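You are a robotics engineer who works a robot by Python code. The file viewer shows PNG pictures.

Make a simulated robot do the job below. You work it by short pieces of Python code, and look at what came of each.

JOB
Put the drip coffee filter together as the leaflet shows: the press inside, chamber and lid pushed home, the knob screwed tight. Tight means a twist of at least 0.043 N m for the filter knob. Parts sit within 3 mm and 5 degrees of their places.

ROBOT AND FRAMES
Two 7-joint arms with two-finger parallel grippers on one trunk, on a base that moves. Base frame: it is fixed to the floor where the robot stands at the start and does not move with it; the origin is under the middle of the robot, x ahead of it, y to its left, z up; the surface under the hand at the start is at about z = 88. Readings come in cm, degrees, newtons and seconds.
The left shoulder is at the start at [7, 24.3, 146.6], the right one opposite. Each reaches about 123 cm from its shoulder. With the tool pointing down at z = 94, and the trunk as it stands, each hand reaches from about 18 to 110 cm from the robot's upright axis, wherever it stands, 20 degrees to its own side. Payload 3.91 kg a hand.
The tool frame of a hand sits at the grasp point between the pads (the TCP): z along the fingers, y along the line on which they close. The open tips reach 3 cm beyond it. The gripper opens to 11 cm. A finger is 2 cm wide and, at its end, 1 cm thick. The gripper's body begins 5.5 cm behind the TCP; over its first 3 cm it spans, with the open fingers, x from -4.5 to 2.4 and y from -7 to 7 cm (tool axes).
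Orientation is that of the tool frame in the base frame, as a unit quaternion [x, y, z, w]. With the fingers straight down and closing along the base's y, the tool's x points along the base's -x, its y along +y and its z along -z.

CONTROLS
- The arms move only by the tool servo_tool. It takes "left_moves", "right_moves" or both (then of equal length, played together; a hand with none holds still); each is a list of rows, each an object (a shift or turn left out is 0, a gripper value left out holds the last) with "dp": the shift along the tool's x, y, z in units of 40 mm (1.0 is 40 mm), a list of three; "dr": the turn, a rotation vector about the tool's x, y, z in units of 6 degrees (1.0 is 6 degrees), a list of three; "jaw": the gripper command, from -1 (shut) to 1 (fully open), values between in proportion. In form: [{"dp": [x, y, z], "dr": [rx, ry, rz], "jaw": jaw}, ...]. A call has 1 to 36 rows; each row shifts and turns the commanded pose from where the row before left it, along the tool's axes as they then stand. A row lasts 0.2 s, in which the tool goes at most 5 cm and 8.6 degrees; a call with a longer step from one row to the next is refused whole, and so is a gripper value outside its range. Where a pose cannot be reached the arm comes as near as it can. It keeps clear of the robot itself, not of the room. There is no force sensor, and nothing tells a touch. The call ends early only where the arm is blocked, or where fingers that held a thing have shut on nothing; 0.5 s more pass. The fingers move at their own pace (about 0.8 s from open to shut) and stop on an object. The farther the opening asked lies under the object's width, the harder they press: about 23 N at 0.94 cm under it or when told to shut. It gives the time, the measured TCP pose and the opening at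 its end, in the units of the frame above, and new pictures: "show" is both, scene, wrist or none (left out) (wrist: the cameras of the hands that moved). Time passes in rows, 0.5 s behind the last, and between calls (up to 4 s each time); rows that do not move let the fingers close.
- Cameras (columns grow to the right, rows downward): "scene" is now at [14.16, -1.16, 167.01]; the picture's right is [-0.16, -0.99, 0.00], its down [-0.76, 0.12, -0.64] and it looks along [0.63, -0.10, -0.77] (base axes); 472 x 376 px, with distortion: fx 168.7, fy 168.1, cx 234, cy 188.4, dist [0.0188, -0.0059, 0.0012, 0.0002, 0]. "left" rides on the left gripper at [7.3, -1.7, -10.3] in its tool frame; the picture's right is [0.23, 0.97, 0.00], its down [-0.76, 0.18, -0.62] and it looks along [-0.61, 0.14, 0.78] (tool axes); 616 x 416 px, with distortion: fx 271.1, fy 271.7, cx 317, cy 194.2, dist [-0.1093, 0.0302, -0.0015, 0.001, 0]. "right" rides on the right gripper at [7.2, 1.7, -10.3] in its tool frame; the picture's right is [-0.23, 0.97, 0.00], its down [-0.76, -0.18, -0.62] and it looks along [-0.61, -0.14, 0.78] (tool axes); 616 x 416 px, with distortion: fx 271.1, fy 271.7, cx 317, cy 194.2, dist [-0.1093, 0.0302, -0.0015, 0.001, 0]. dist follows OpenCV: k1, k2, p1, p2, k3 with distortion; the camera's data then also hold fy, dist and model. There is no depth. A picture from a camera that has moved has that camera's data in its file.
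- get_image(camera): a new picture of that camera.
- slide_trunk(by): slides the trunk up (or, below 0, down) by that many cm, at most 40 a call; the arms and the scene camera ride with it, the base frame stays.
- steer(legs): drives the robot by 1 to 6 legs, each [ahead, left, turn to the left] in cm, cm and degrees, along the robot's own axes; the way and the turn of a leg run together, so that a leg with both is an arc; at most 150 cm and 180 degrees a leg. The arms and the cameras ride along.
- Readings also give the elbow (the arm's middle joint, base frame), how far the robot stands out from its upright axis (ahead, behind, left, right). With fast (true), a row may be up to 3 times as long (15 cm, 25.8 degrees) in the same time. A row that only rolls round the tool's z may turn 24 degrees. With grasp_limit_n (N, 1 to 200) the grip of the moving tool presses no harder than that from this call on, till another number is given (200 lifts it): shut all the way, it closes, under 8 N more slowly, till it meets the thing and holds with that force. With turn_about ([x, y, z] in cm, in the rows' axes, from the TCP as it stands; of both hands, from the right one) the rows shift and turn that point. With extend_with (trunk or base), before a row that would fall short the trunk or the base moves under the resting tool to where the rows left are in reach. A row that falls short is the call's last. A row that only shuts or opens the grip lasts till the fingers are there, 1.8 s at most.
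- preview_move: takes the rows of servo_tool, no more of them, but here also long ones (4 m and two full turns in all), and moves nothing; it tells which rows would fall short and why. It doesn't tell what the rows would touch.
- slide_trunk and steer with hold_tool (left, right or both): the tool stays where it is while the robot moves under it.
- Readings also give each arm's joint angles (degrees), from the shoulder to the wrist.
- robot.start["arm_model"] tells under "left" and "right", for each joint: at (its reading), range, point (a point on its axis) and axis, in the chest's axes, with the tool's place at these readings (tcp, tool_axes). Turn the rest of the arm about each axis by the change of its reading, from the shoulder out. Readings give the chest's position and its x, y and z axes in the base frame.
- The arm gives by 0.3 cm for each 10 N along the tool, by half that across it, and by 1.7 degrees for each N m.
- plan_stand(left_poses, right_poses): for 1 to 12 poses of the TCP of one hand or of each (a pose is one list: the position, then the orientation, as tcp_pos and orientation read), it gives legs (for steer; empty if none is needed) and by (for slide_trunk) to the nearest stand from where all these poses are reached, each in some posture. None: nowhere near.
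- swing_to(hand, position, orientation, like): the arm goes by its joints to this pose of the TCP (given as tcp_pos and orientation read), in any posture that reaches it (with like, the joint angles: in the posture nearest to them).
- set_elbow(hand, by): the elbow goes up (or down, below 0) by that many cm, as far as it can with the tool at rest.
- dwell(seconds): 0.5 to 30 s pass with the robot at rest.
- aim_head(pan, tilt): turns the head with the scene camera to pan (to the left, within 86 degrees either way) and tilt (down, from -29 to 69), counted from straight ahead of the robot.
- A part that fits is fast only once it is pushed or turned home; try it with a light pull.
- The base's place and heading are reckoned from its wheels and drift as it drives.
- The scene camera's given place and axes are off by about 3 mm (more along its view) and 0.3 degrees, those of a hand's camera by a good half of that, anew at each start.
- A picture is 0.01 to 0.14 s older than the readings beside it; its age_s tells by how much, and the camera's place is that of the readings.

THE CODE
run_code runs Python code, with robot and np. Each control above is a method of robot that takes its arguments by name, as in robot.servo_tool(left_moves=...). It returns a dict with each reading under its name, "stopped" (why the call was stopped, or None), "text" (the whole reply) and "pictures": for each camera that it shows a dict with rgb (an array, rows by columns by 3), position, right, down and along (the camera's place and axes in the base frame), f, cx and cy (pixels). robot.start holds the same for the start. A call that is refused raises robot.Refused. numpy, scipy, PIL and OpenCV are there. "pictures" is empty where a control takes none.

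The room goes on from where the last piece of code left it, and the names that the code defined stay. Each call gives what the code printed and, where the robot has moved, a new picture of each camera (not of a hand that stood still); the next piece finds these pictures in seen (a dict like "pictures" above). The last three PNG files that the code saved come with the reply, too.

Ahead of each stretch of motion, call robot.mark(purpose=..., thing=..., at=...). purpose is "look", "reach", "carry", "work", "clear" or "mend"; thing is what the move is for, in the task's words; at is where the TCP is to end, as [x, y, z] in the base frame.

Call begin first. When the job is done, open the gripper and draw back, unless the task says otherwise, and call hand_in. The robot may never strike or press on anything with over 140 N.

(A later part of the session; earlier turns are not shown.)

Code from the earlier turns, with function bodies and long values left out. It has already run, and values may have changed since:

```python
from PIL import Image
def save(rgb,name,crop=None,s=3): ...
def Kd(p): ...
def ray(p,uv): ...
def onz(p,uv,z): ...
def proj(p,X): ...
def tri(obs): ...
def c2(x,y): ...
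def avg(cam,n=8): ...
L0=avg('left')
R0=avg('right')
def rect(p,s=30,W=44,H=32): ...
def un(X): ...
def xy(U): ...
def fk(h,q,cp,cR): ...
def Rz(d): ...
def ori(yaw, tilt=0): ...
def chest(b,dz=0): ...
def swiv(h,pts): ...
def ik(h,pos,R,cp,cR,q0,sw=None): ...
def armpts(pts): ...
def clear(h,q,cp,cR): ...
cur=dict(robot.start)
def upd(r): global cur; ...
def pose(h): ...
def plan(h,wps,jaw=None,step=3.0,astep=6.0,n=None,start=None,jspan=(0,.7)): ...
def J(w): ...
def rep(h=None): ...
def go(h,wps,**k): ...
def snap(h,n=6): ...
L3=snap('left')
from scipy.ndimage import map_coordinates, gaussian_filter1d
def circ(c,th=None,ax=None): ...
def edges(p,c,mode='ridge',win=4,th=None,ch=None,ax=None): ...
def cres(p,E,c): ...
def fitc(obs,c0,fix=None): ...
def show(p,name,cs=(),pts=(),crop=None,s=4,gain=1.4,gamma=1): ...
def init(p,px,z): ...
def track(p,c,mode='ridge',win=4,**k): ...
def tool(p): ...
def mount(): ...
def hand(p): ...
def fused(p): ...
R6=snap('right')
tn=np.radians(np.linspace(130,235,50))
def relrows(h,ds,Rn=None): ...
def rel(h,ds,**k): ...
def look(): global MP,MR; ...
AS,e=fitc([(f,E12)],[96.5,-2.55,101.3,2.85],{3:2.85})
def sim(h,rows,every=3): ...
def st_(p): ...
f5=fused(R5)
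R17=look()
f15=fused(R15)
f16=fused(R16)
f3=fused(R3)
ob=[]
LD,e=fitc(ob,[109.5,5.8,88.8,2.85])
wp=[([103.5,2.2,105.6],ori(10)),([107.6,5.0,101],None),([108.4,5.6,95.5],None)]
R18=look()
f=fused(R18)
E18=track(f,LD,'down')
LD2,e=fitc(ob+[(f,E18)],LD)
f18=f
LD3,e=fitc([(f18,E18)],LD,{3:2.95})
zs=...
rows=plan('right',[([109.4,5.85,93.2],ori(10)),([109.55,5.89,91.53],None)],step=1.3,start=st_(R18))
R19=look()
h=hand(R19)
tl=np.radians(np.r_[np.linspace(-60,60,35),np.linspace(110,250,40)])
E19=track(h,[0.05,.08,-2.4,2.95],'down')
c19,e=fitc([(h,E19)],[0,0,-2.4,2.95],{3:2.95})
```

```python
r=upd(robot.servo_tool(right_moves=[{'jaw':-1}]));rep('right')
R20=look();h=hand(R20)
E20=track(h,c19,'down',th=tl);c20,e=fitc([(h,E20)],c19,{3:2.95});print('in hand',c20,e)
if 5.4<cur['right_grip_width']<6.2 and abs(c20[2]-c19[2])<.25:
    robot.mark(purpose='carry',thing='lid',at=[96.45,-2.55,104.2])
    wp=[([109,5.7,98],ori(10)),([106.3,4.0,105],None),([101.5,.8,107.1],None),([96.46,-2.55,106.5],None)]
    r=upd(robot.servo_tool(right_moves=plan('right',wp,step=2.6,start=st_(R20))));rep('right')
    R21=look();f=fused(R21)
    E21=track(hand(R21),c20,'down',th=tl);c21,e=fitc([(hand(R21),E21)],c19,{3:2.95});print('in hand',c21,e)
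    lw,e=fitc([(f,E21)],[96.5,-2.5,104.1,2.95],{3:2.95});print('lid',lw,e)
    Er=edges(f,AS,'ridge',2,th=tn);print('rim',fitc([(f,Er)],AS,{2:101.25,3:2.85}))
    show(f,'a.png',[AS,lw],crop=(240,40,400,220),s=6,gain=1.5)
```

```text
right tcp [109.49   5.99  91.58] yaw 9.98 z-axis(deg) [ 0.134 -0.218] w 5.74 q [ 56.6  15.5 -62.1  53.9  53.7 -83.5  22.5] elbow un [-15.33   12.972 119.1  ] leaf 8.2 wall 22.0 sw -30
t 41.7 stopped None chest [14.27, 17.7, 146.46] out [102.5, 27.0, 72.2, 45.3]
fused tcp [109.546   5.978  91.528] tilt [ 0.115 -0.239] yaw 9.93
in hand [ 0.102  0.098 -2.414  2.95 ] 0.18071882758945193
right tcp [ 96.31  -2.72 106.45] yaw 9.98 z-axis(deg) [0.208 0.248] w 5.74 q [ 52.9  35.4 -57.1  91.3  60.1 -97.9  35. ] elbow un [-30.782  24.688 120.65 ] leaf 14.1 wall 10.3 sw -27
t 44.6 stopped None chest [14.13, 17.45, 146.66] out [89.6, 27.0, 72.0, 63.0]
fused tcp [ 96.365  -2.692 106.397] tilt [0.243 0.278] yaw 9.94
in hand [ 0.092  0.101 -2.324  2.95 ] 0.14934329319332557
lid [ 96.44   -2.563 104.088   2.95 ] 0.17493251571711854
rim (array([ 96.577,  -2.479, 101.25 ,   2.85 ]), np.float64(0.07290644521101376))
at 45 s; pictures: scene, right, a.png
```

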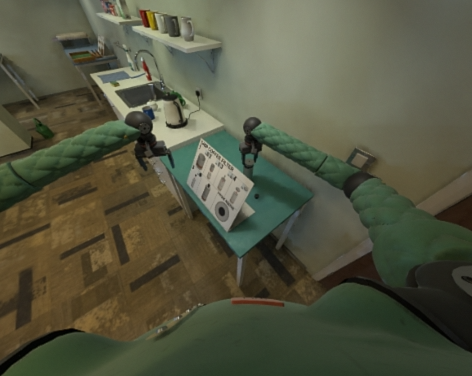

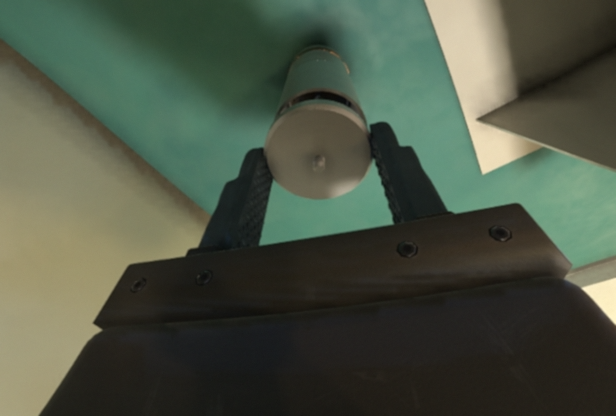

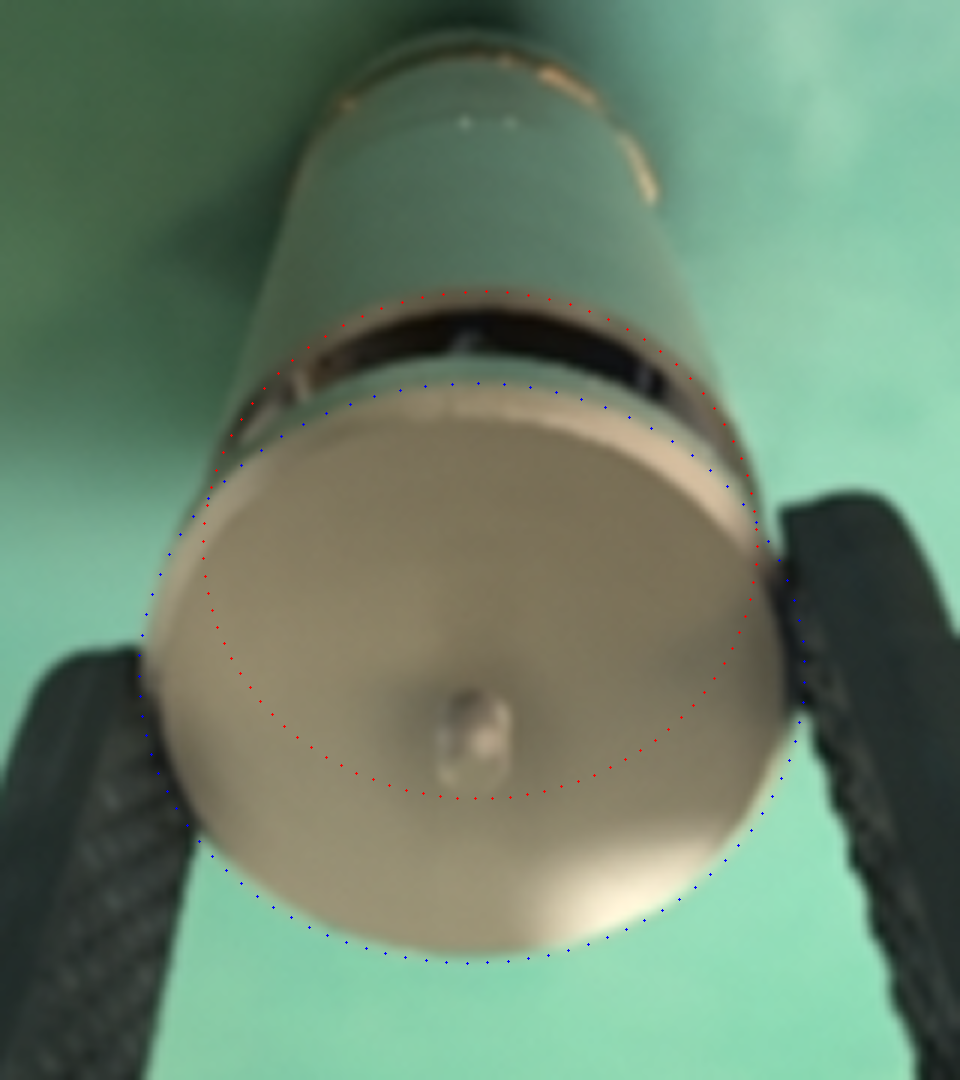

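```python
r=rel('right',[[.07,.06,-.45],[.04,.02,-.45],[0,0,-.35],[0,0,-.3],[0,0,-.3],[0,0,-.25]])
R22=look();f=fused(R22)
E22=track(hand(R22),c21,'down',th=tl);print('in hand',fitc([(hand(R22),E22)],c19,{3:2.95}));lw,e=fitc([(f,E22)],[96.5,-2.5,102,2.95],{3:2.95});print('lid',lw,e)
show(f,'a.png',[[*AS[:3],2.95]],crop=(240,40,400,220),s=6,gain=1.5)
```

```text
right tcp [ 96.46  -2.51 104.52] yaw 9.98 z-axis(deg) [0.104 0.124] w 5.74 q [ 52.1  34.9 -57.6  90.   59.1 -96.6  34.4] elbow un [-30.247  24.256 119.78 ] leaf 12.9 wall 10.7 sw -27
t 46.2 stopped None chest [14.04, 17.37, 146.65] out [89.6, 27.0, 72.1, 62.5]
fused tcp [ 96.43   -2.524 104.508] tilt [0.165 0.191] yaw 9.93
in hand (array([ 0.068,  0.1  , -2.274,  2.95 ]), np.float64(0.2033917347371082))
lid [ 96.48   -2.407 102.244   2.95 ] 0.21767314805767068
at 46 s; pictures: scene, right, a.png
```

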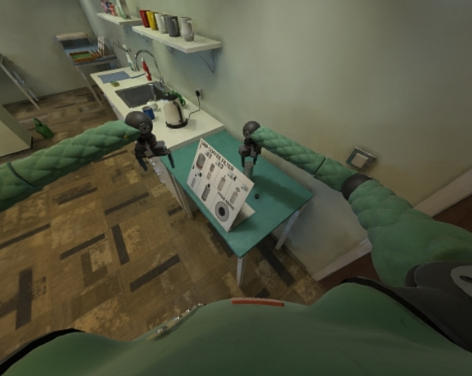

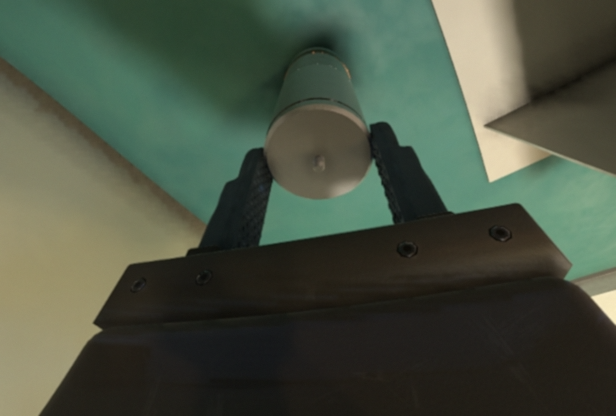

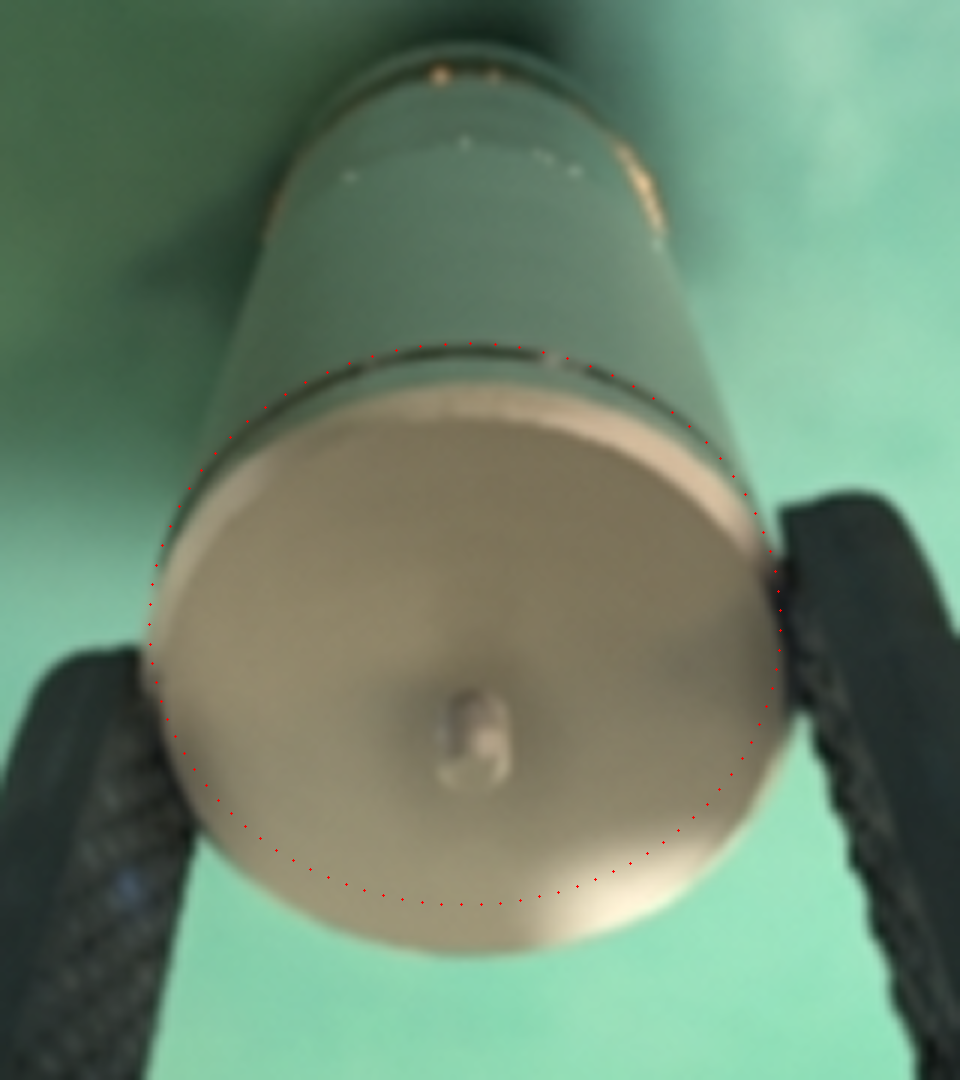

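```python
robot.mark(purpose='work',thing='lid',at=[96.45,-2.53,104.15])
r=rel('right',[[.02,0,-.25],[.02,0,-.25],[0,0,-.22]])
R23=look();f=fused(R23)
E23=track(hand(R23),c21,'down',th=tl);print('in hand',fitc([(hand(R23),E23)],c19,{3:2.95}));lw,e=fitc([(f,E23)],[96.5,-2.5,102,2.95],{3:2.95});print('lid',lw,e)
show(f,'a.png',[],crop=(240,40,400,220),s=6,gain=1.5)
```

```text
right tcp [ 96.56  -2.45 104.57] yaw 9.98 z-axis(deg) [0.104 0.124] w 5.74 q [ 52.1  34.7 -57.5  89.4  59.1 -96.5  34. ] elbow un [-30.328  24.256 119.66 ] leaf 12.7 wall 11.2 sw -27
t 47.3 stopped None chest [13.8, 17.68, 146.54] out [89.7, 27.0, 72.0, 62.3]
fused tcp [ 96.548  -2.526 104.518] tilt [0.133 0.155] yaw 9.97
in hand (array([ 0.069,  0.094, -2.289,  2.95 ]), np.float64(0.21187253487550373))
lid [ 96.599  -2.415 102.239   2.95 ] 0.17987172425645812
at 47 s; pictures: scene, a.png
```

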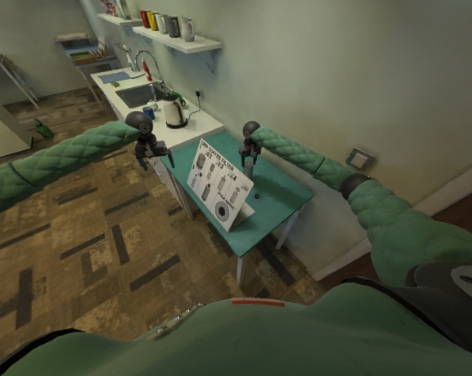

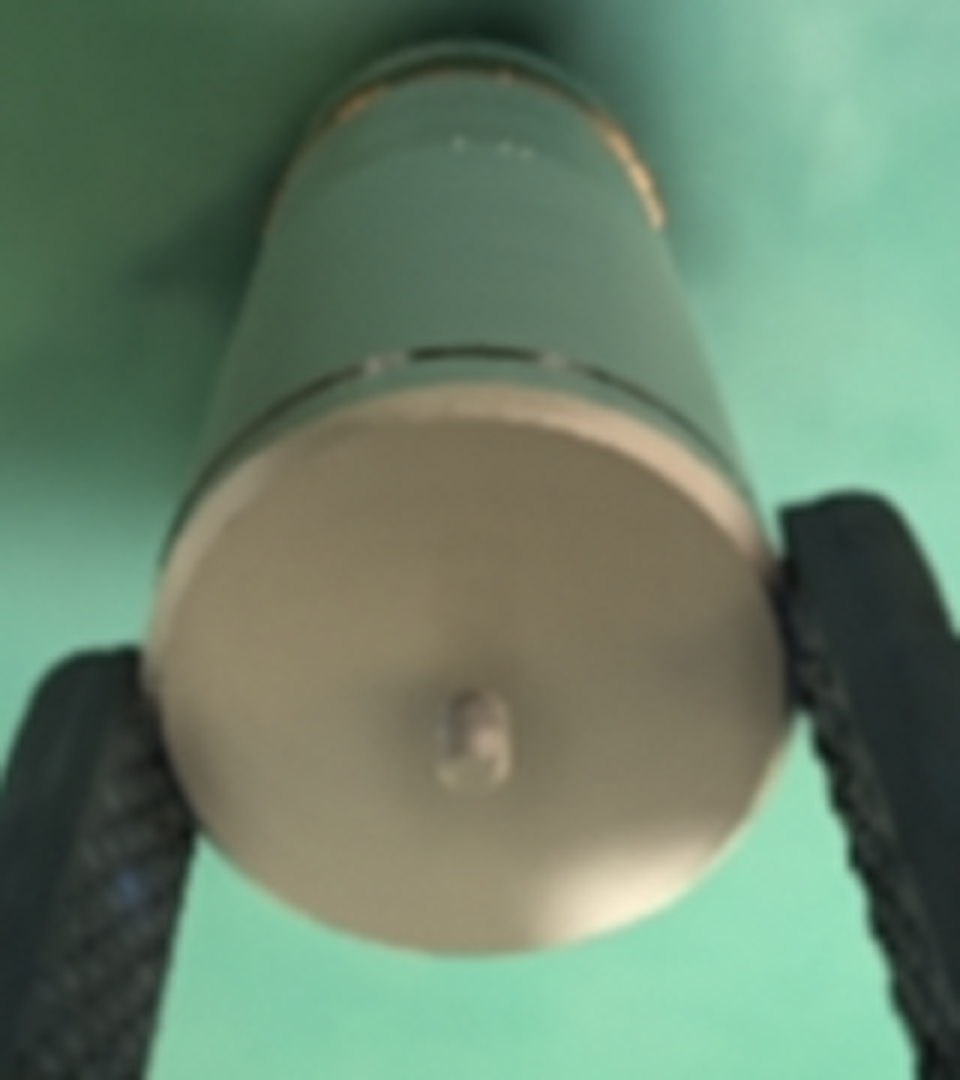

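```python
r=rel('right',[[0,0,-.2],[0,0,-.2]])
R24=look();f=fused(R24)
E24=track(hand(R24),c21,'down',th=tl);print('in hand',fitc([(hand(R24),E24)],c19,{3:2.95}));lw,e=fitc([(f,E24)],[96.5,-2.5,102,2.95],{3:2.95});print('lid',lw,e)
show(f,'a.png',[],crop=(240,40,400,220),s=6,gain=1.5)
```

```text
right tcp [ 96.54  -2.45 104.55] yaw 9.98 z-axis(deg) [0.218 0.134] w 5.74 q [ 52.1  34.7 -57.5  89.4  59.  -96.4  33.9] elbow un [-30.328  24.256 119.66 ] leaf 12.8 wall 11.2 sw -27
t 47.9 stopped None chest [13.64, 17.67, 146.74] out [89.6, 27.0, 72.0, 62.3]
fused tcp [ 96.524  -2.531 104.545] tilt [0.305 0.152] yaw 10.01
in hand (array([ 0.066,  0.086, -2.283,  2.95 ]), np.float64(0.20707651076598196))
lid [ 96.574  -2.429 102.285   2.95 ] 0.19778166625448812
at 48 s; pictures: scene, a.png
```

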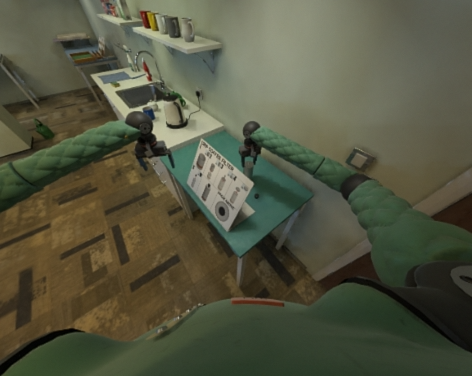

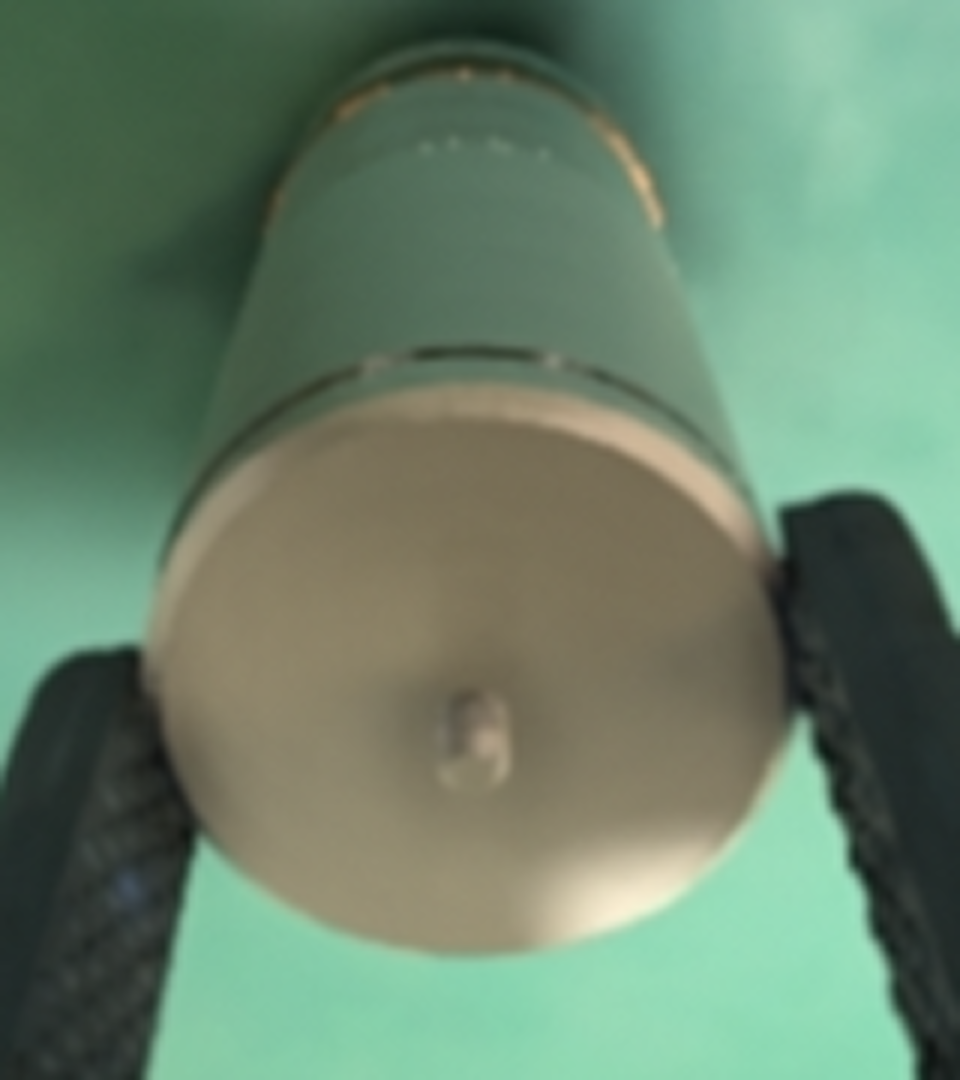

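```python
robot.mark(purpose='reach',thing='lid (top, to press it home)',at=[96.5,-2.53,105.5])
rows=relrows('right',[[0,0,.6],[0,0,.65]])+[{'jaw':J(6.8)}]+relrows('right',[[0,0,.9],[0,0,1.0]])+[{'jaw':J(2.2)}]
r=upd(robot.servo_tool(right_moves=rows));rep('right')
R25=look();f=fused(R25)
tl2=np.radians(np.r_[np.linspace(-15,15,12),np.linspace(105,255,50)])
E25=edges(f,[96.55,-2.45,102.1,2.95],'down',4,th=tl2);lw,e=fitc([(f,E25)],[96.5,-2.5,102,2.95],{3:2.95});print('lid',lw,e)
show(f,'a.png',[],crop=(240,40,400,220),s=6,gain=1.5)
```

```text
right tcp [ 96.53  -2.68 106.55] yaw 10.10 z-axis(deg) [-0.134  0.218] w 2.17 q [ 53.4  35.4 -57.6  90.8  60.5 -97.8  34.8] elbow un [-30.031  24.564 120.92 ] leaf 14.2 wall 10.3 sw -27
t 50.4 stopped None chest [14.18, 17.53, 146.61] out [89.9, 27.0, 72.1, 62.9]
fused tcp [ 96.527  -2.668 106.481] tilt [-0.113  0.162] yaw 10.05
lid [ 96.532  -2.468 102.139   2.95 ] 0.13031314644275677
at 50 s; pictures: scene, right, a.png
```

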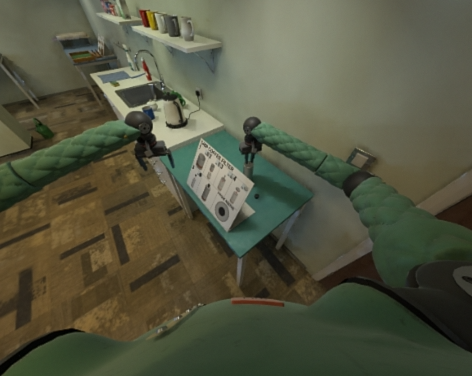

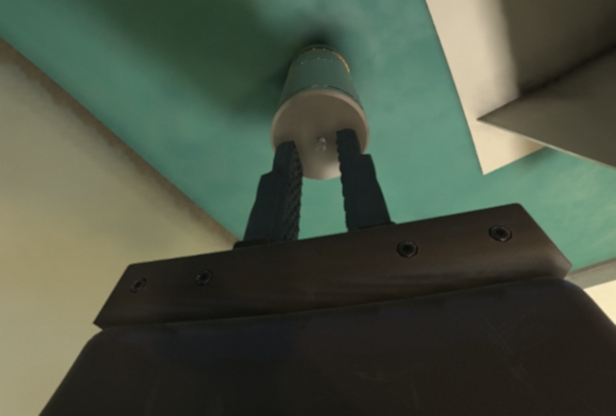

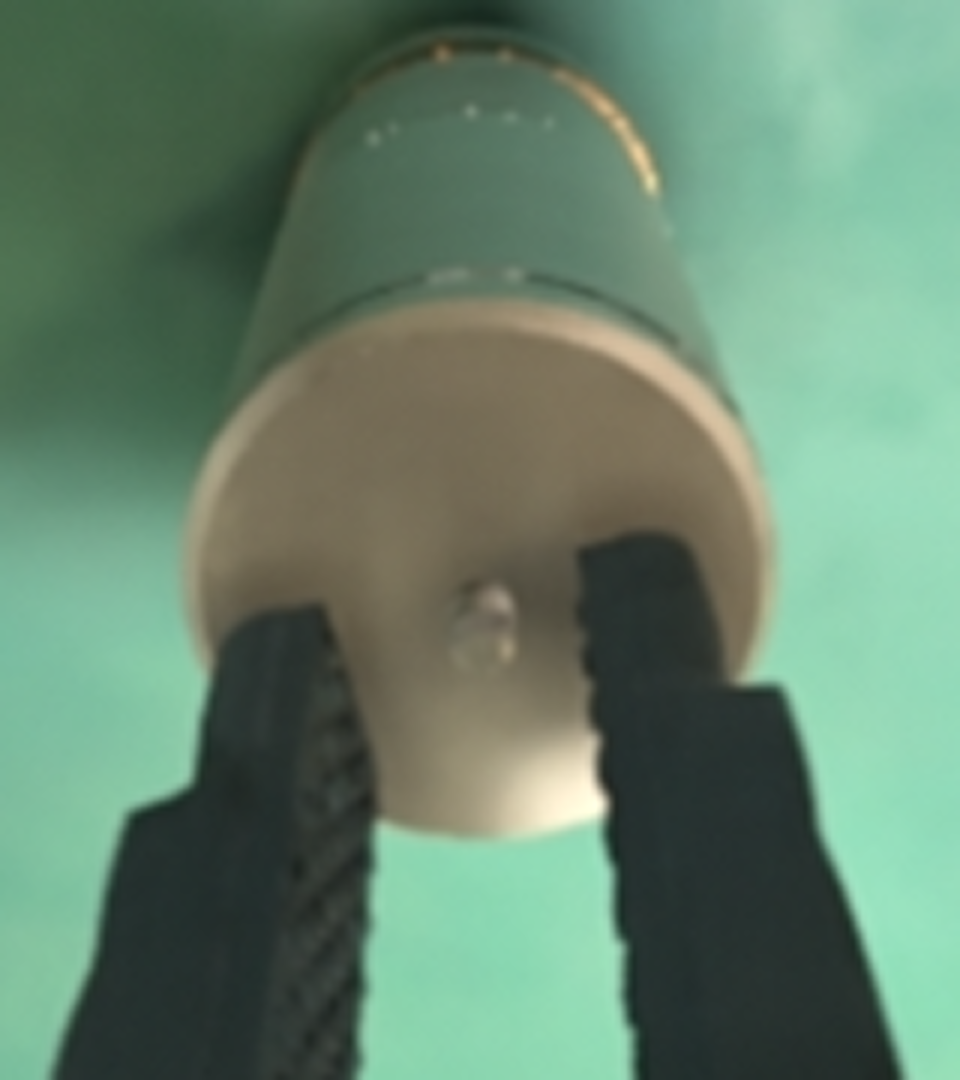

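```python
robot.mark(purpose='work',thing='lid',at=[96.5,-2.55,105.2])
r=rel('right',[[0,.06,-.5],[0,.04,-.4],[0,0,-.3],[0,0,-.3],[0,0,-.3],[0,0,-.25]])
R26=look();f=fused(R26)
E26=edges(f,[96.53,-2.46,101.95,2.95],'down',4,th=tl2);lw,e=fitc([(f,E26)],[96.5,-2.5,102,2.95],{3:2.95});print('lid',lw,e)
show(f,'a.png',[],crop=(240,40,400,220),s=6,gain=1.5)
```

```text
right tcp [ 96.51  -2.47 105.32] yaw 9.98 z-axis(deg) [0.104 0.124] w 2.17 q [ 52.9  34.9 -57.9  89.7  59.7 -96.9  34.4] elbow un [-30.231  24.208 120.48 ] leaf 13.4 wall 10.8 sw -27
t 51.9 stopped None chest [13.9, 17.56, 146.7] out [89.8, 27.0, 72.0, 62.4]
fused tcp [ 96.539  -2.51  105.295] tilt [0.088 0.096] yaw 10.01
lid [ 96.482  -2.533 101.877   2.95 ] 0.09919031716073914
at 52 s; pictures: scene, right, a.png
```

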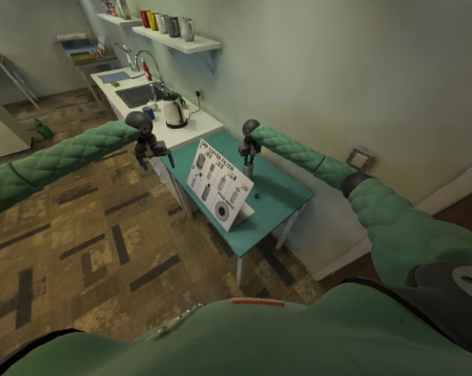

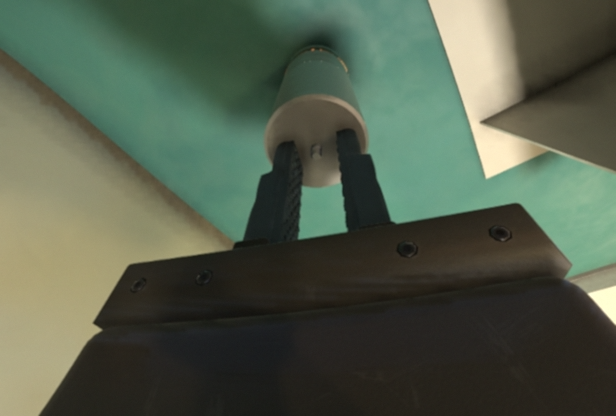

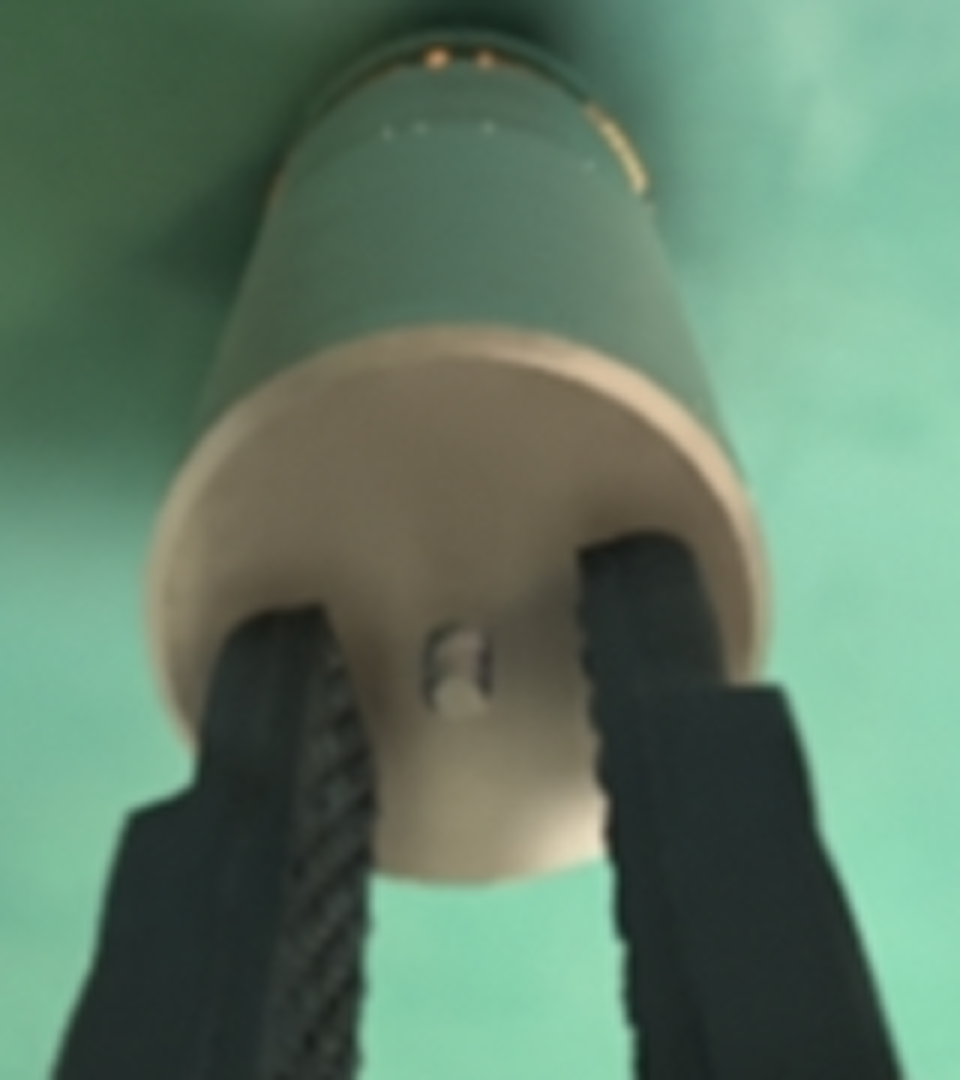

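```python
robot.mark(purpose='work',thing='lid (light pull)',at=[96.5,-2.58,106.1])
rows=relrows('right',[[0,0,.5],[0,0,.47]])+[{'jaw':-1}]+relrows('right',[[0,0,.35],[0,0,.4]])
r=upd(robot.servo_tool(right_moves=rows));rep('right')
R27=look();f=fused(R27)
tl3=np.radians(np.r_[np.linspace(80,300,70)])
E27=edges(f,[96.5,-2.5,102.6,2.95],'down',4,th=tl3);lw,e=fitc([(f,E27)],[96.5,-2.5,102,2.95],{3:2.95});print('lid',lw,e)
for p in (R25,R26,R27):
    h=hand(p);Eb=edges(h,[0,.08,-18.1,2.95],'down',2.5,th=tn,ch=[0,1,0]);print(fitc([(h,Eb)],[0,.08,-18,2.95],{0:0,3:2.95}))
show(f,'a.png',[],crop=(240,40,400,220),s=6,gain=1.5)
```

```text
right tcp [ 96.6   -2.55 105.76] yaw 10.10 z-axis(deg) [-0.134  0.218] w 0.45 q [ 53.   35.2 -57.6  90.6  60.  -97.6  34.8] elbow un [-30.111  24.461 120.46 ] leaf 13.7 wall 10.5 sw -27
t 53.6 stopped None chest [14.23, 17.58, 146.71] out [89.8, 27.0, 72.1, 62.7]
fused tcp [ 96.524  -2.512 105.8  ] tilt [-0.116  0.179] yaw 10.04
lid [ 96.385  -2.435 102.504   2.95 ] 0.16325229717502696
(array([  0.   ,   0.18 , -18.367,   2.95 ]), np.float64(0.1450531375173639))
(array([  0.   ,  -0.009, -18.209,   2.95 ]), np.float64(0.10100061108906352))
(array([  0.   ,   0.047, -18.141,   2.95 ]), np.float64(0.0847107587900236))
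at 54 s; pictures: scene, right, a.png
```

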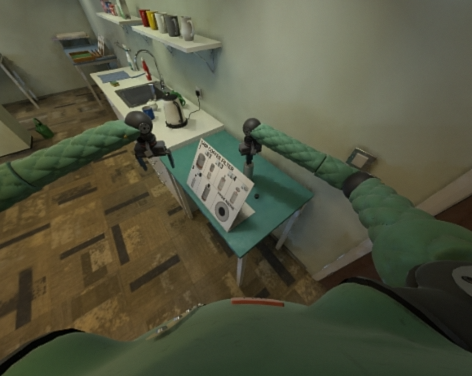

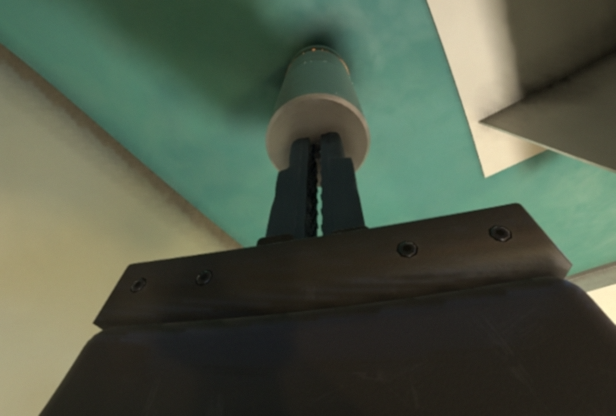

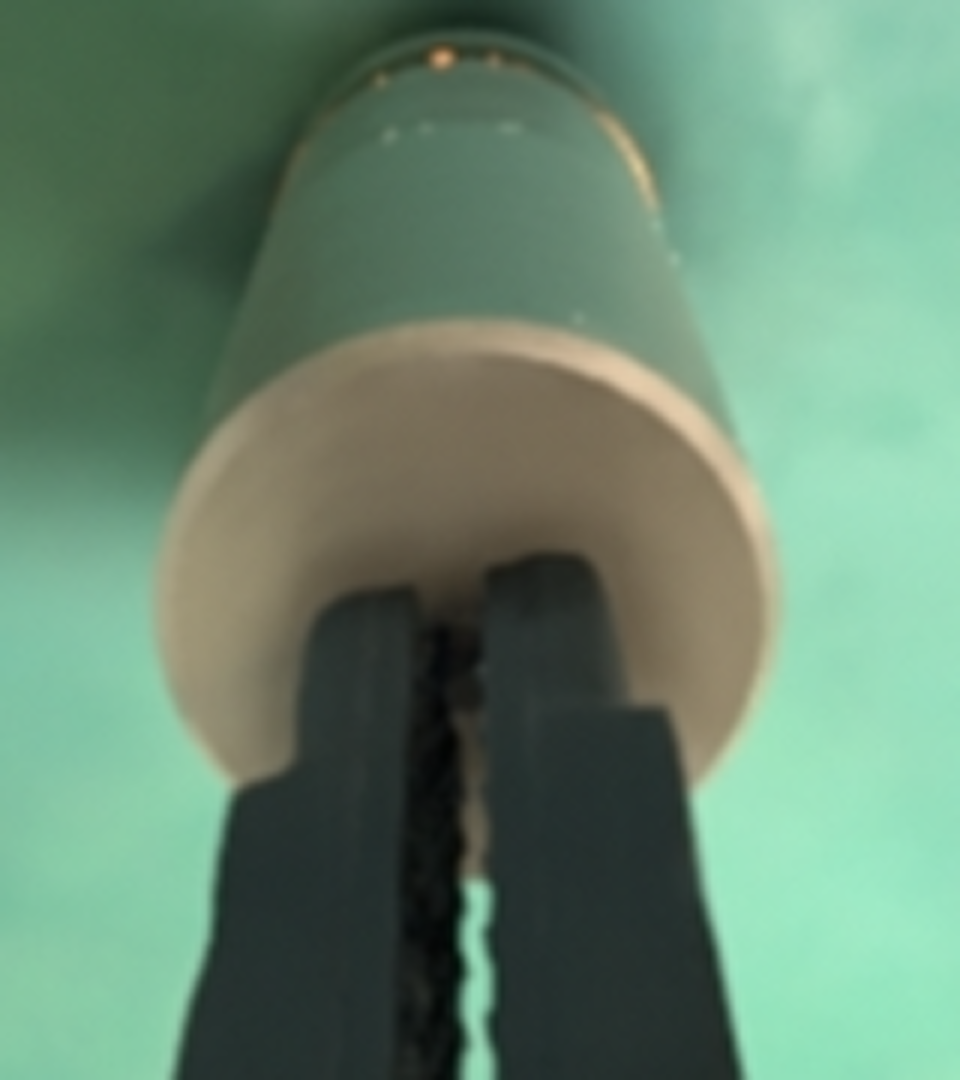

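```python
robot.mark(purpose='clear',thing='lid',at=[96.5,-2.55,108.5])
rows=relrows('right',[[0,0,-.4],[0,0,-.35]])+[{'jaw':J(5)}]+relrows('right',[[0,0,1.0],[0,0,1.3],[0,0,.8]])
r=upd(robot.servo_tool(right_moves=rows));rep('right')
R28=look();f=fused(R28)
E28=track(f,[96.5,-2.5,101.88,2.95],'down');LW,e=fitc([(f,E28)],[96.5,-2.5,102,2.95],{3:2.95});print('lid',LW,e)
show(f,'a.png',[LW],crop=(240,20,400,200),s=6,gain=1.5)
KN=onz(f3,(327,53.3),89.8);print(KN,un(KN))
wp=[([89.5,-4.6,107],ori(35)),([84,-5.8,102],ori(60)),([82.3,-5.9,96],ori(75))]
rows=plan('right',wp,step=2.6,start=st_(R28));sim('right',rows,3)
robot.mark(purpose='reach',thing='filter knob',at=[82.6,-5.2,91.65])
r=upd(robot.servo_tool(right_moves=rows));rep('right')
R29=look();f=fused(R29)
show(f,'b.png',[[*KN,1.45]],crop=(270,90,370,190),s=9,gain=2)
```

```text
right tcp [ 96.5   -2.47 108.42] yaw 9.87 z-axis(deg) [-0.039  0.457] w 5.01 q [ 53.9  35.4 -56.6  91.7  61.1 -99.3  35.2] elbow un [-30.062  24.88  121.19 ] leaf 15.3 wall 10.2 sw -27
t 55.7 stopped None chest [14.1, 17.55, 146.65] out [89.9, 27.0, 72.0, 62.9]
fused tcp [ 96.554  -2.513 108.395] tilt [-0.035  0.489] yaw 9.95
lid [ 96.566  -2.443 101.87    2.95 ] 0.2474008418889501
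[82.653 -5.107 89.8  ] [ 6.527 10.652 89.8  ]
0 [ 19.5  15.2 108.4] [ 54.  35. -57.  90.  61. -99.  33.] err 0.00 hand-leaf 7.6 arm-leaf 15.1 wall 10.5 sw -28 [-29.4  24.5 121.1]
3 [ 15.4  14.2 107.9] [ 52.  39. -58.  96.  62. -98.  23.] err 0.00 hand-leaf 7.1 arm-leaf 14.0 wall 9.1 sw -25 [-32.9  25.9 121.2]
6 [ 10.9  13.  106.1] [ 50.  43. -59. 102.  62. -97.   8.] err 0.00 hand-leaf 5.3 arm-leaf 11.9 wall 7.9 sw -23 [-37.   27.1 121.1]
9 [  7.3  11.8 101.9] [ 47.  46. -62. 105.  61. -92.  -8.] err 0.00 hand-leaf 3.5 arm-leaf 8.5 wall 7.4 sw -19 [-40.2  27.6 120.6]
12 [ 5.9 11.1 96.6] [ 44.  46. -64. 104.  58. -88. -22.] err 0.00 hand-leaf 5.2 arm-leaf 6.2 wall 8.1 sw -18 [-41.5  26.9 119.2]
13 [ 5.8 11.1 96. ] [ 44.  46. -65. 104.  58. -88. -23.] err 0.00 hand-leaf 5.4 arm-leaf 6.1 wall 8.1 sw -18 [-41.5  26.9 119. ]
right tcp [82.36 -5.83 95.91] yaw 74.89 z-axis(deg) [ 0.048 -0.252] w 5.01 q [ 46.5  47.  -67.9 105.5  59.  -86.3 -21.2] elbow un [-41.819  27.915 120.4  ] leaf 5.5 wall 7.2 sw -15
t 59.3 stopped None chest [13.96, 17.5, 146.63] out [81.3, 27.0, 71.9, 70.9]
fused tcp [82.403 -5.844 95.922] tilt [ 0.028 -0.304] yaw 74.91
at 59 s; pictures: scene, right, a.png, b.png
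```

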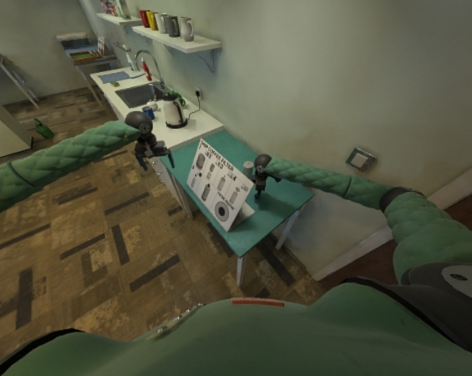

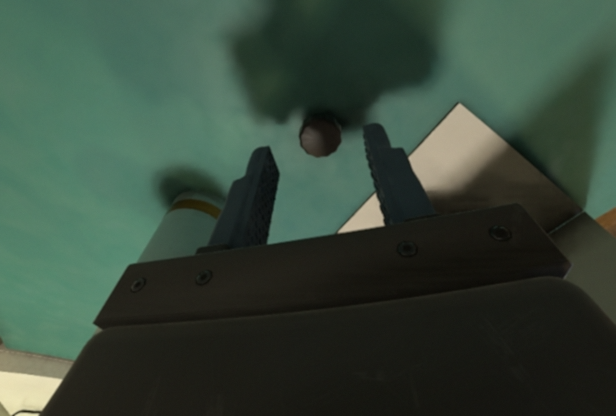

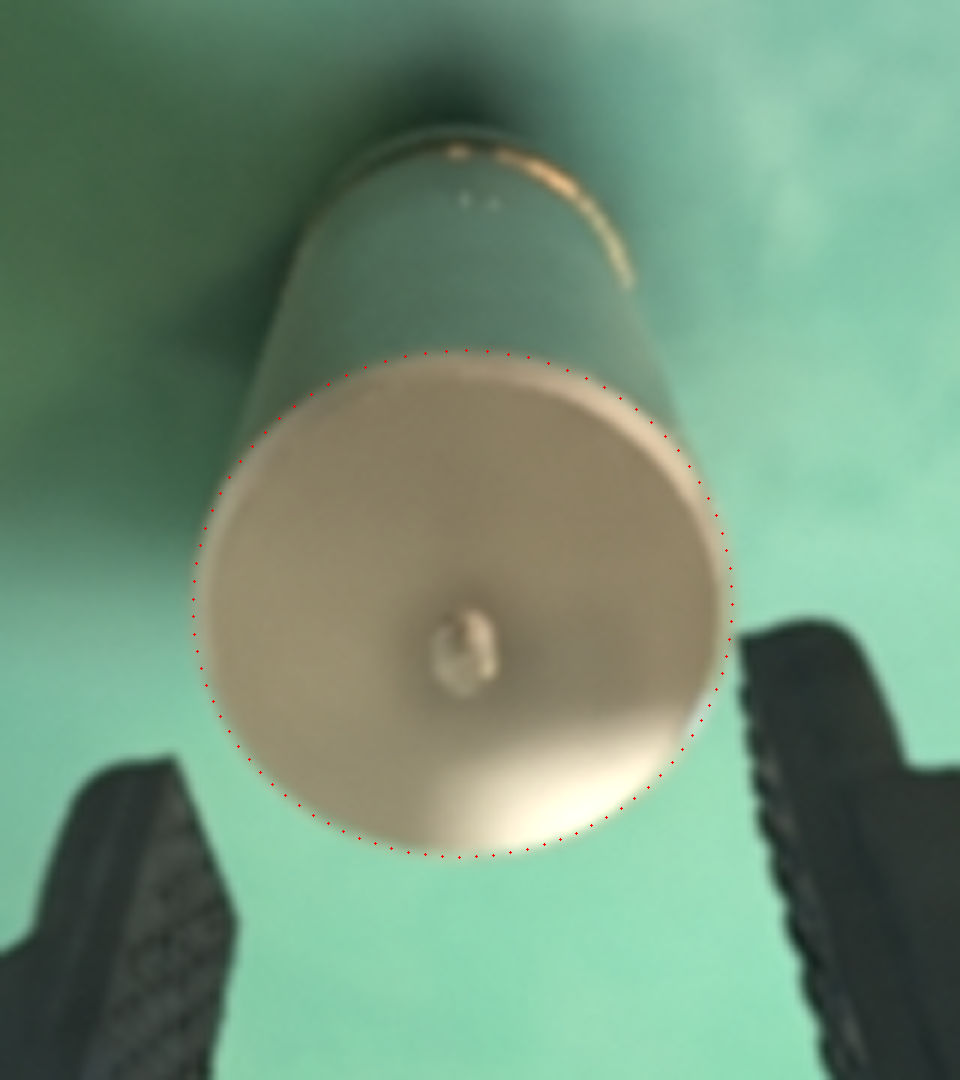

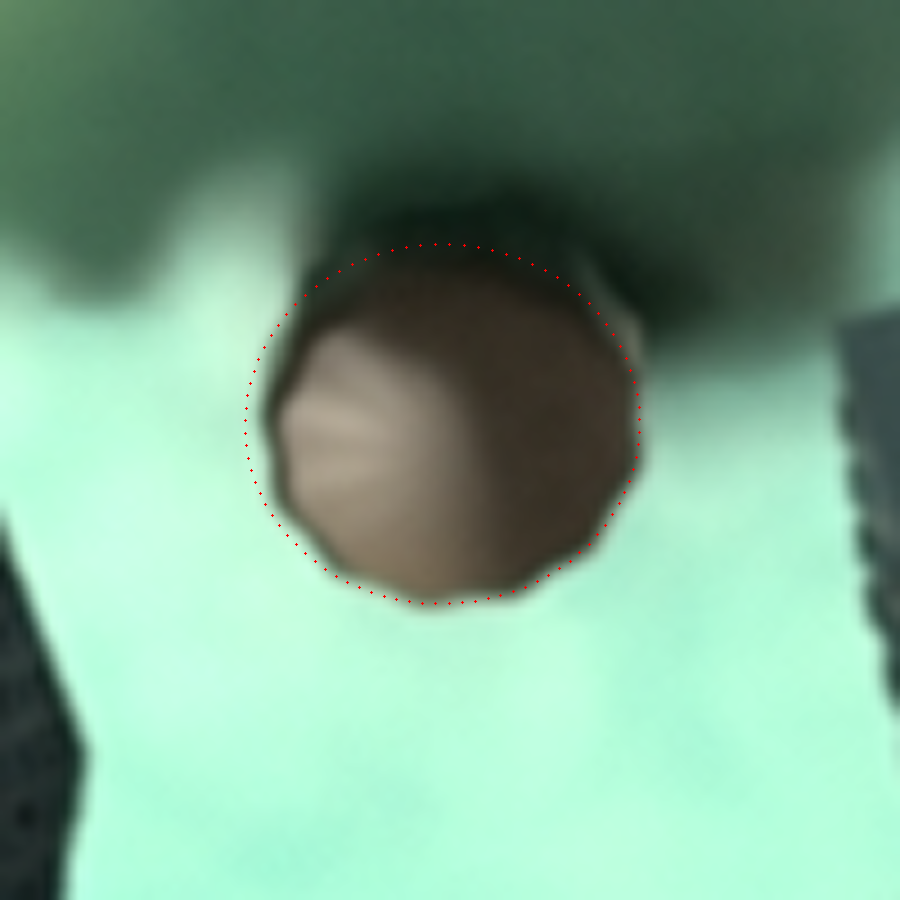

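```python
f29=f
V=np.array([(263,415),(280,503),(338,576),(430,610),(524,600),(600,548),(645,465)],float);V=np.array([270,90])+(V+.5)/9-.5
for z in (89.3,89.6,89.9):
    k,_=fitc([(f29,V)],[*KN,1.45],{2:z});X=onz(f29,V,z);print(k,np.degrees(np.arctan2(X[:,1]-k[1],X[:,0]-k[0])),onz(f3,(327,53.3),z))
show(f3,'a.png',[[82.62,-5.0,89.7,1.43]],crop=(305,30,350,75),s=18,gain=1.5)
show(R0,'b.png',crop=(440,100,485,145),s=18,gain=2)
```

```text
[82.731 -4.751 89.3    1.462] [-37.776  -7.85   23.194  54.397  84.044 113.745 145.055] [82.744 -5.113 89.3  ]
[82.662 -4.886 89.6    1.436] [-37.776  -7.85   23.194  54.397  84.044 113.745 145.055] [82.69 -5.11 89.6 ]
[82.593 -5.02  89.9    1.41 ] [-37.776  -7.85   23.194  54.397  84.044 113.745 145.055] [82.635 -5.106 89.9  ]
at 59 s; pictures: a.png, b.png
```

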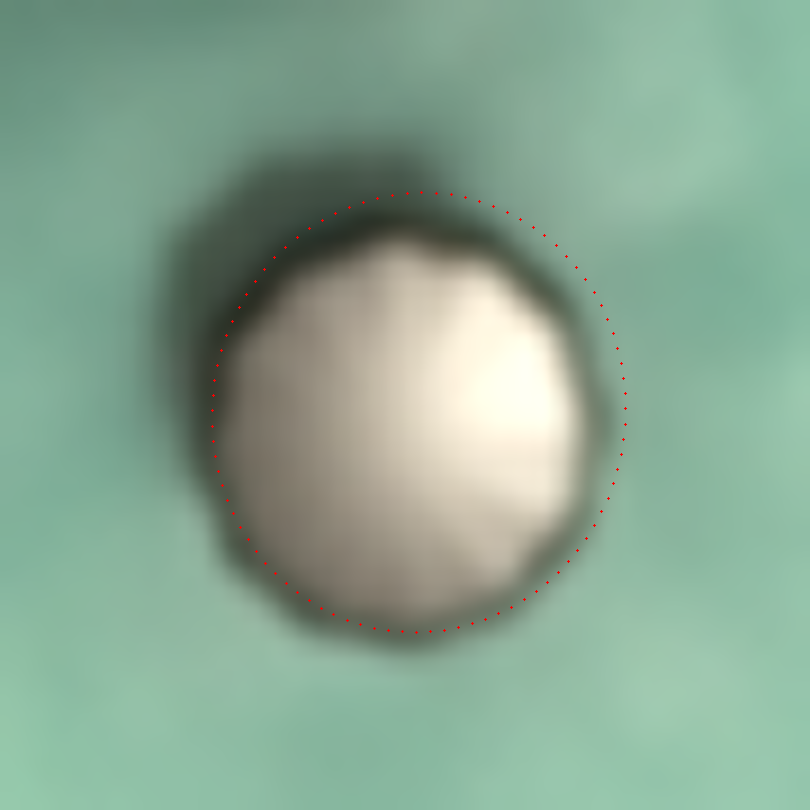

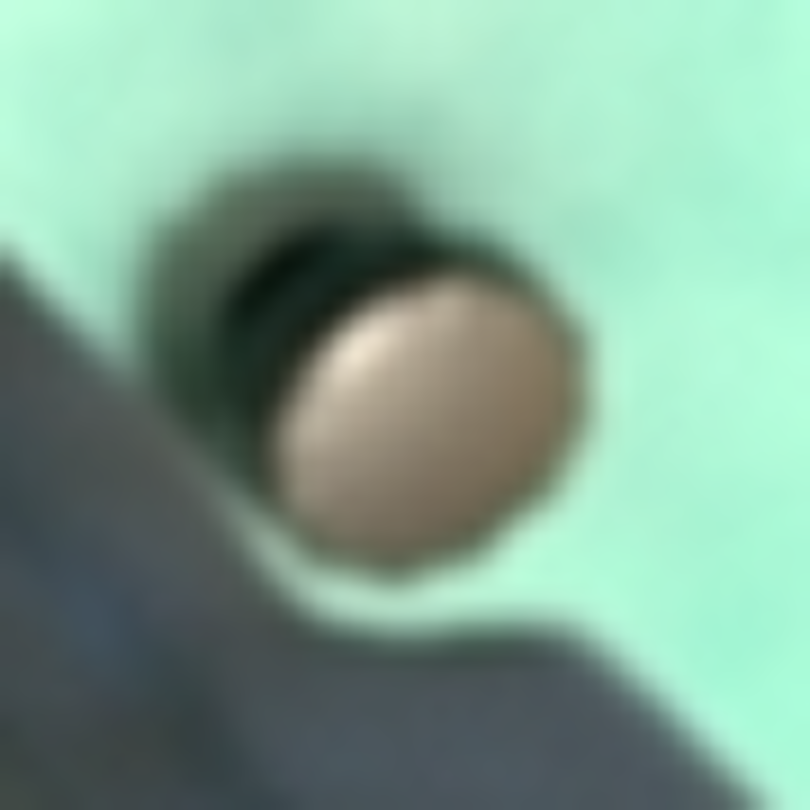

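```python
rows=plan('right',[([82.65,-5.15,93.4],ori(92)),([82.71,-5.02,91.55],ori(98.5))],step=1.3,start=st_(R29))
r=upd(robot.servo_tool(right_moves=rows));rep('right')
R30=look();f=fused(R30)
show(f,'b.png',[[82.62,-4.98,89.8,1.42],[82.62,-4.98,88.6,1.42],[82.62,-4.98,87.45,.9]],crop=(270,100,370,200),s=9,gain=2.5)
```

```text
right tcp [82.67 -5.09 91.67] yaw 98.60 z-axis(deg) [0.162 0.012] w 5.01 q [ 47.6  45.8 -73.  102.   58.4 -81.3 -44.5] elbow un [-40.505  27.653 120.07 ] leaf 5.5 wall 7.6 sw -13
t 60.9 stopped None chest [13.97, 17.51, 146.66] out [81.3, 27.0, 71.9, 69.8]
fused tcp [82.669 -5.08  91.692] tilt [0.149 0.053] yaw 98.62
at 61 s; pictures: scene, right, b.png
```

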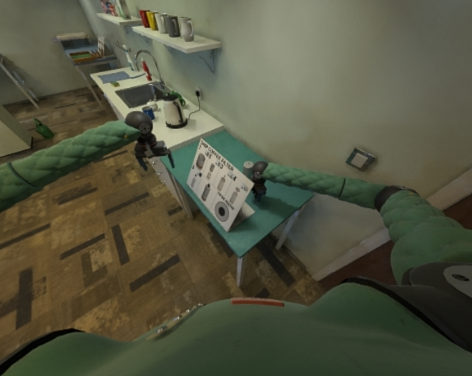

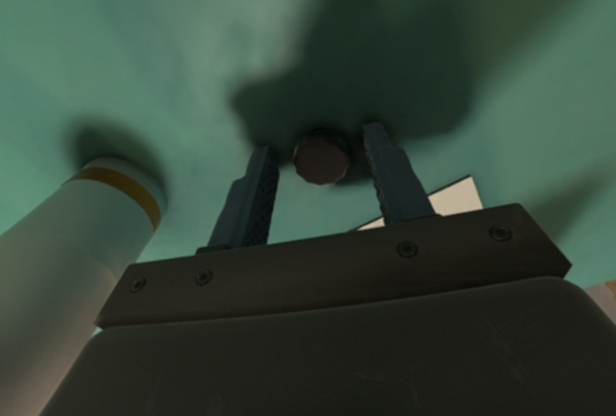

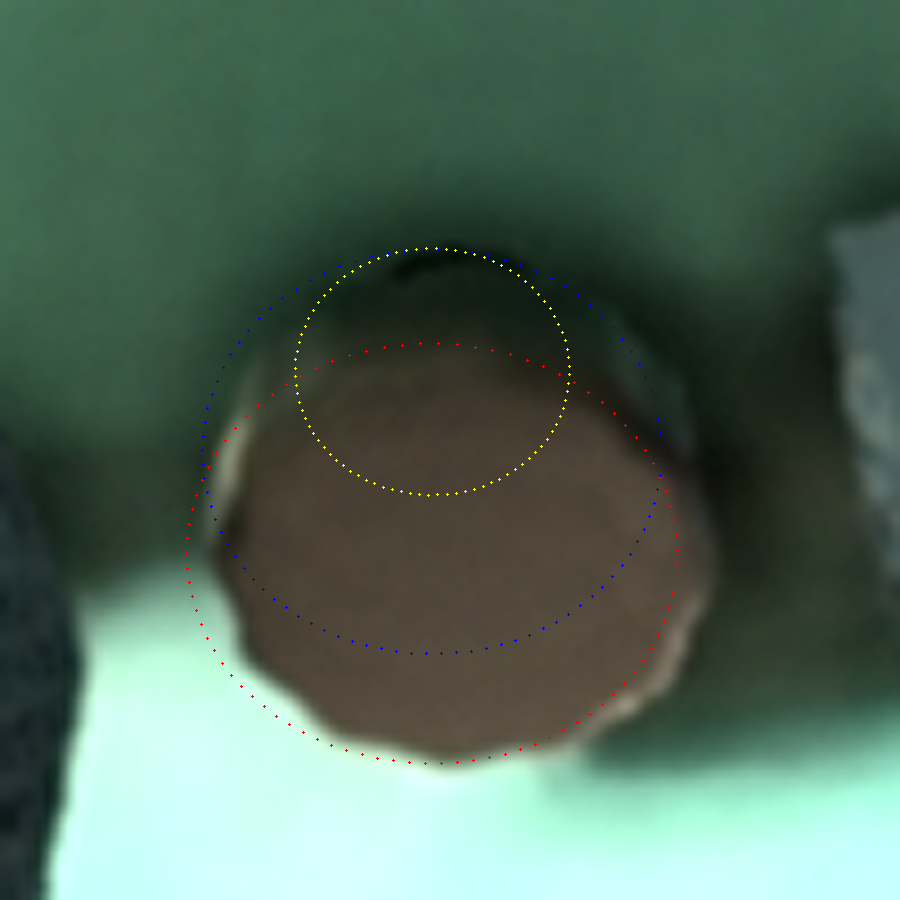

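```python
V30=np.array([(212,552),(238,662),(332,738),(452,772),(578,757),(677,688),(720,575)],float);V30=np.array([270,100])+(V30+.5)/9-.5
h=hand(R30)
for z in(-1.6,-1.8,-2.0,-2.2): print(fitc([(h,V30)],[0,0,z,1.4],{2:z}))
print(fitc([(f29,V),(fused(R30),V30)],[*KN,1.4]))
# where the wrist's axis lies in the camera's frame: the leaflet stand's corner and the filter, seen at several yaws
for p in (R29,R30):
    f=fused(p);d=f['position'][:2]-LW[:2];a=np.arctan2(d[1],d[0]);tt=a+np.radians(np.linspace(-55,55,50))
    Eb=edges(f,[*LW[:2],87.5,2.95],'down',4,th=tt,ch=[0,1,0]);print(fitc([(f,Eb)],[*LW[:2],87.5,2.95],{2:87.5,3:2.95}),fitc([(f,Eb)],[*LW[:2],87.5,2.95],{3:2.95}))
show(fused(R30),'a.png',[[*LW[:2],87.5,2.95],[*LW[:2],93.95,2.95]],crop=(0,100,250,416),s=3,gain=2)
```

```text
(array([ 0.028,  0.264, -1.6  ,  1.447]), np.float64(0.20203396975622523))
(array([ 0.115,  0.249, -1.8  ,  1.47 ]), np.float64(0.4230731971323257))
(array([ 0.238,  0.225, -2.   ,  1.495]), np.float64(0.42308905091062127))
(array([ 0.342,  0.233, -2.2  ,  1.546]), np.float64(0.24363091799175704))
(array([82.402, -5.361, 90.568,  1.379]), np.float64(0.31183166963136044))
(array([96.636, -2.267, 87.5  ,  2.95 ]), np.float64(0.15308776366091031)) (array([95.371, -2.885, 89.026,  2.95 ]), np.float64(0.14313882979670725))
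(array([96.781, -2.266, 87.5  ,  2.95 ]), np.float64(0.3192974200395388)) (array([97.172, -1.993, 87.017,  2.95 ]), np.float64(0.26510153628954575))
at 61 s; pictures: a.png
```

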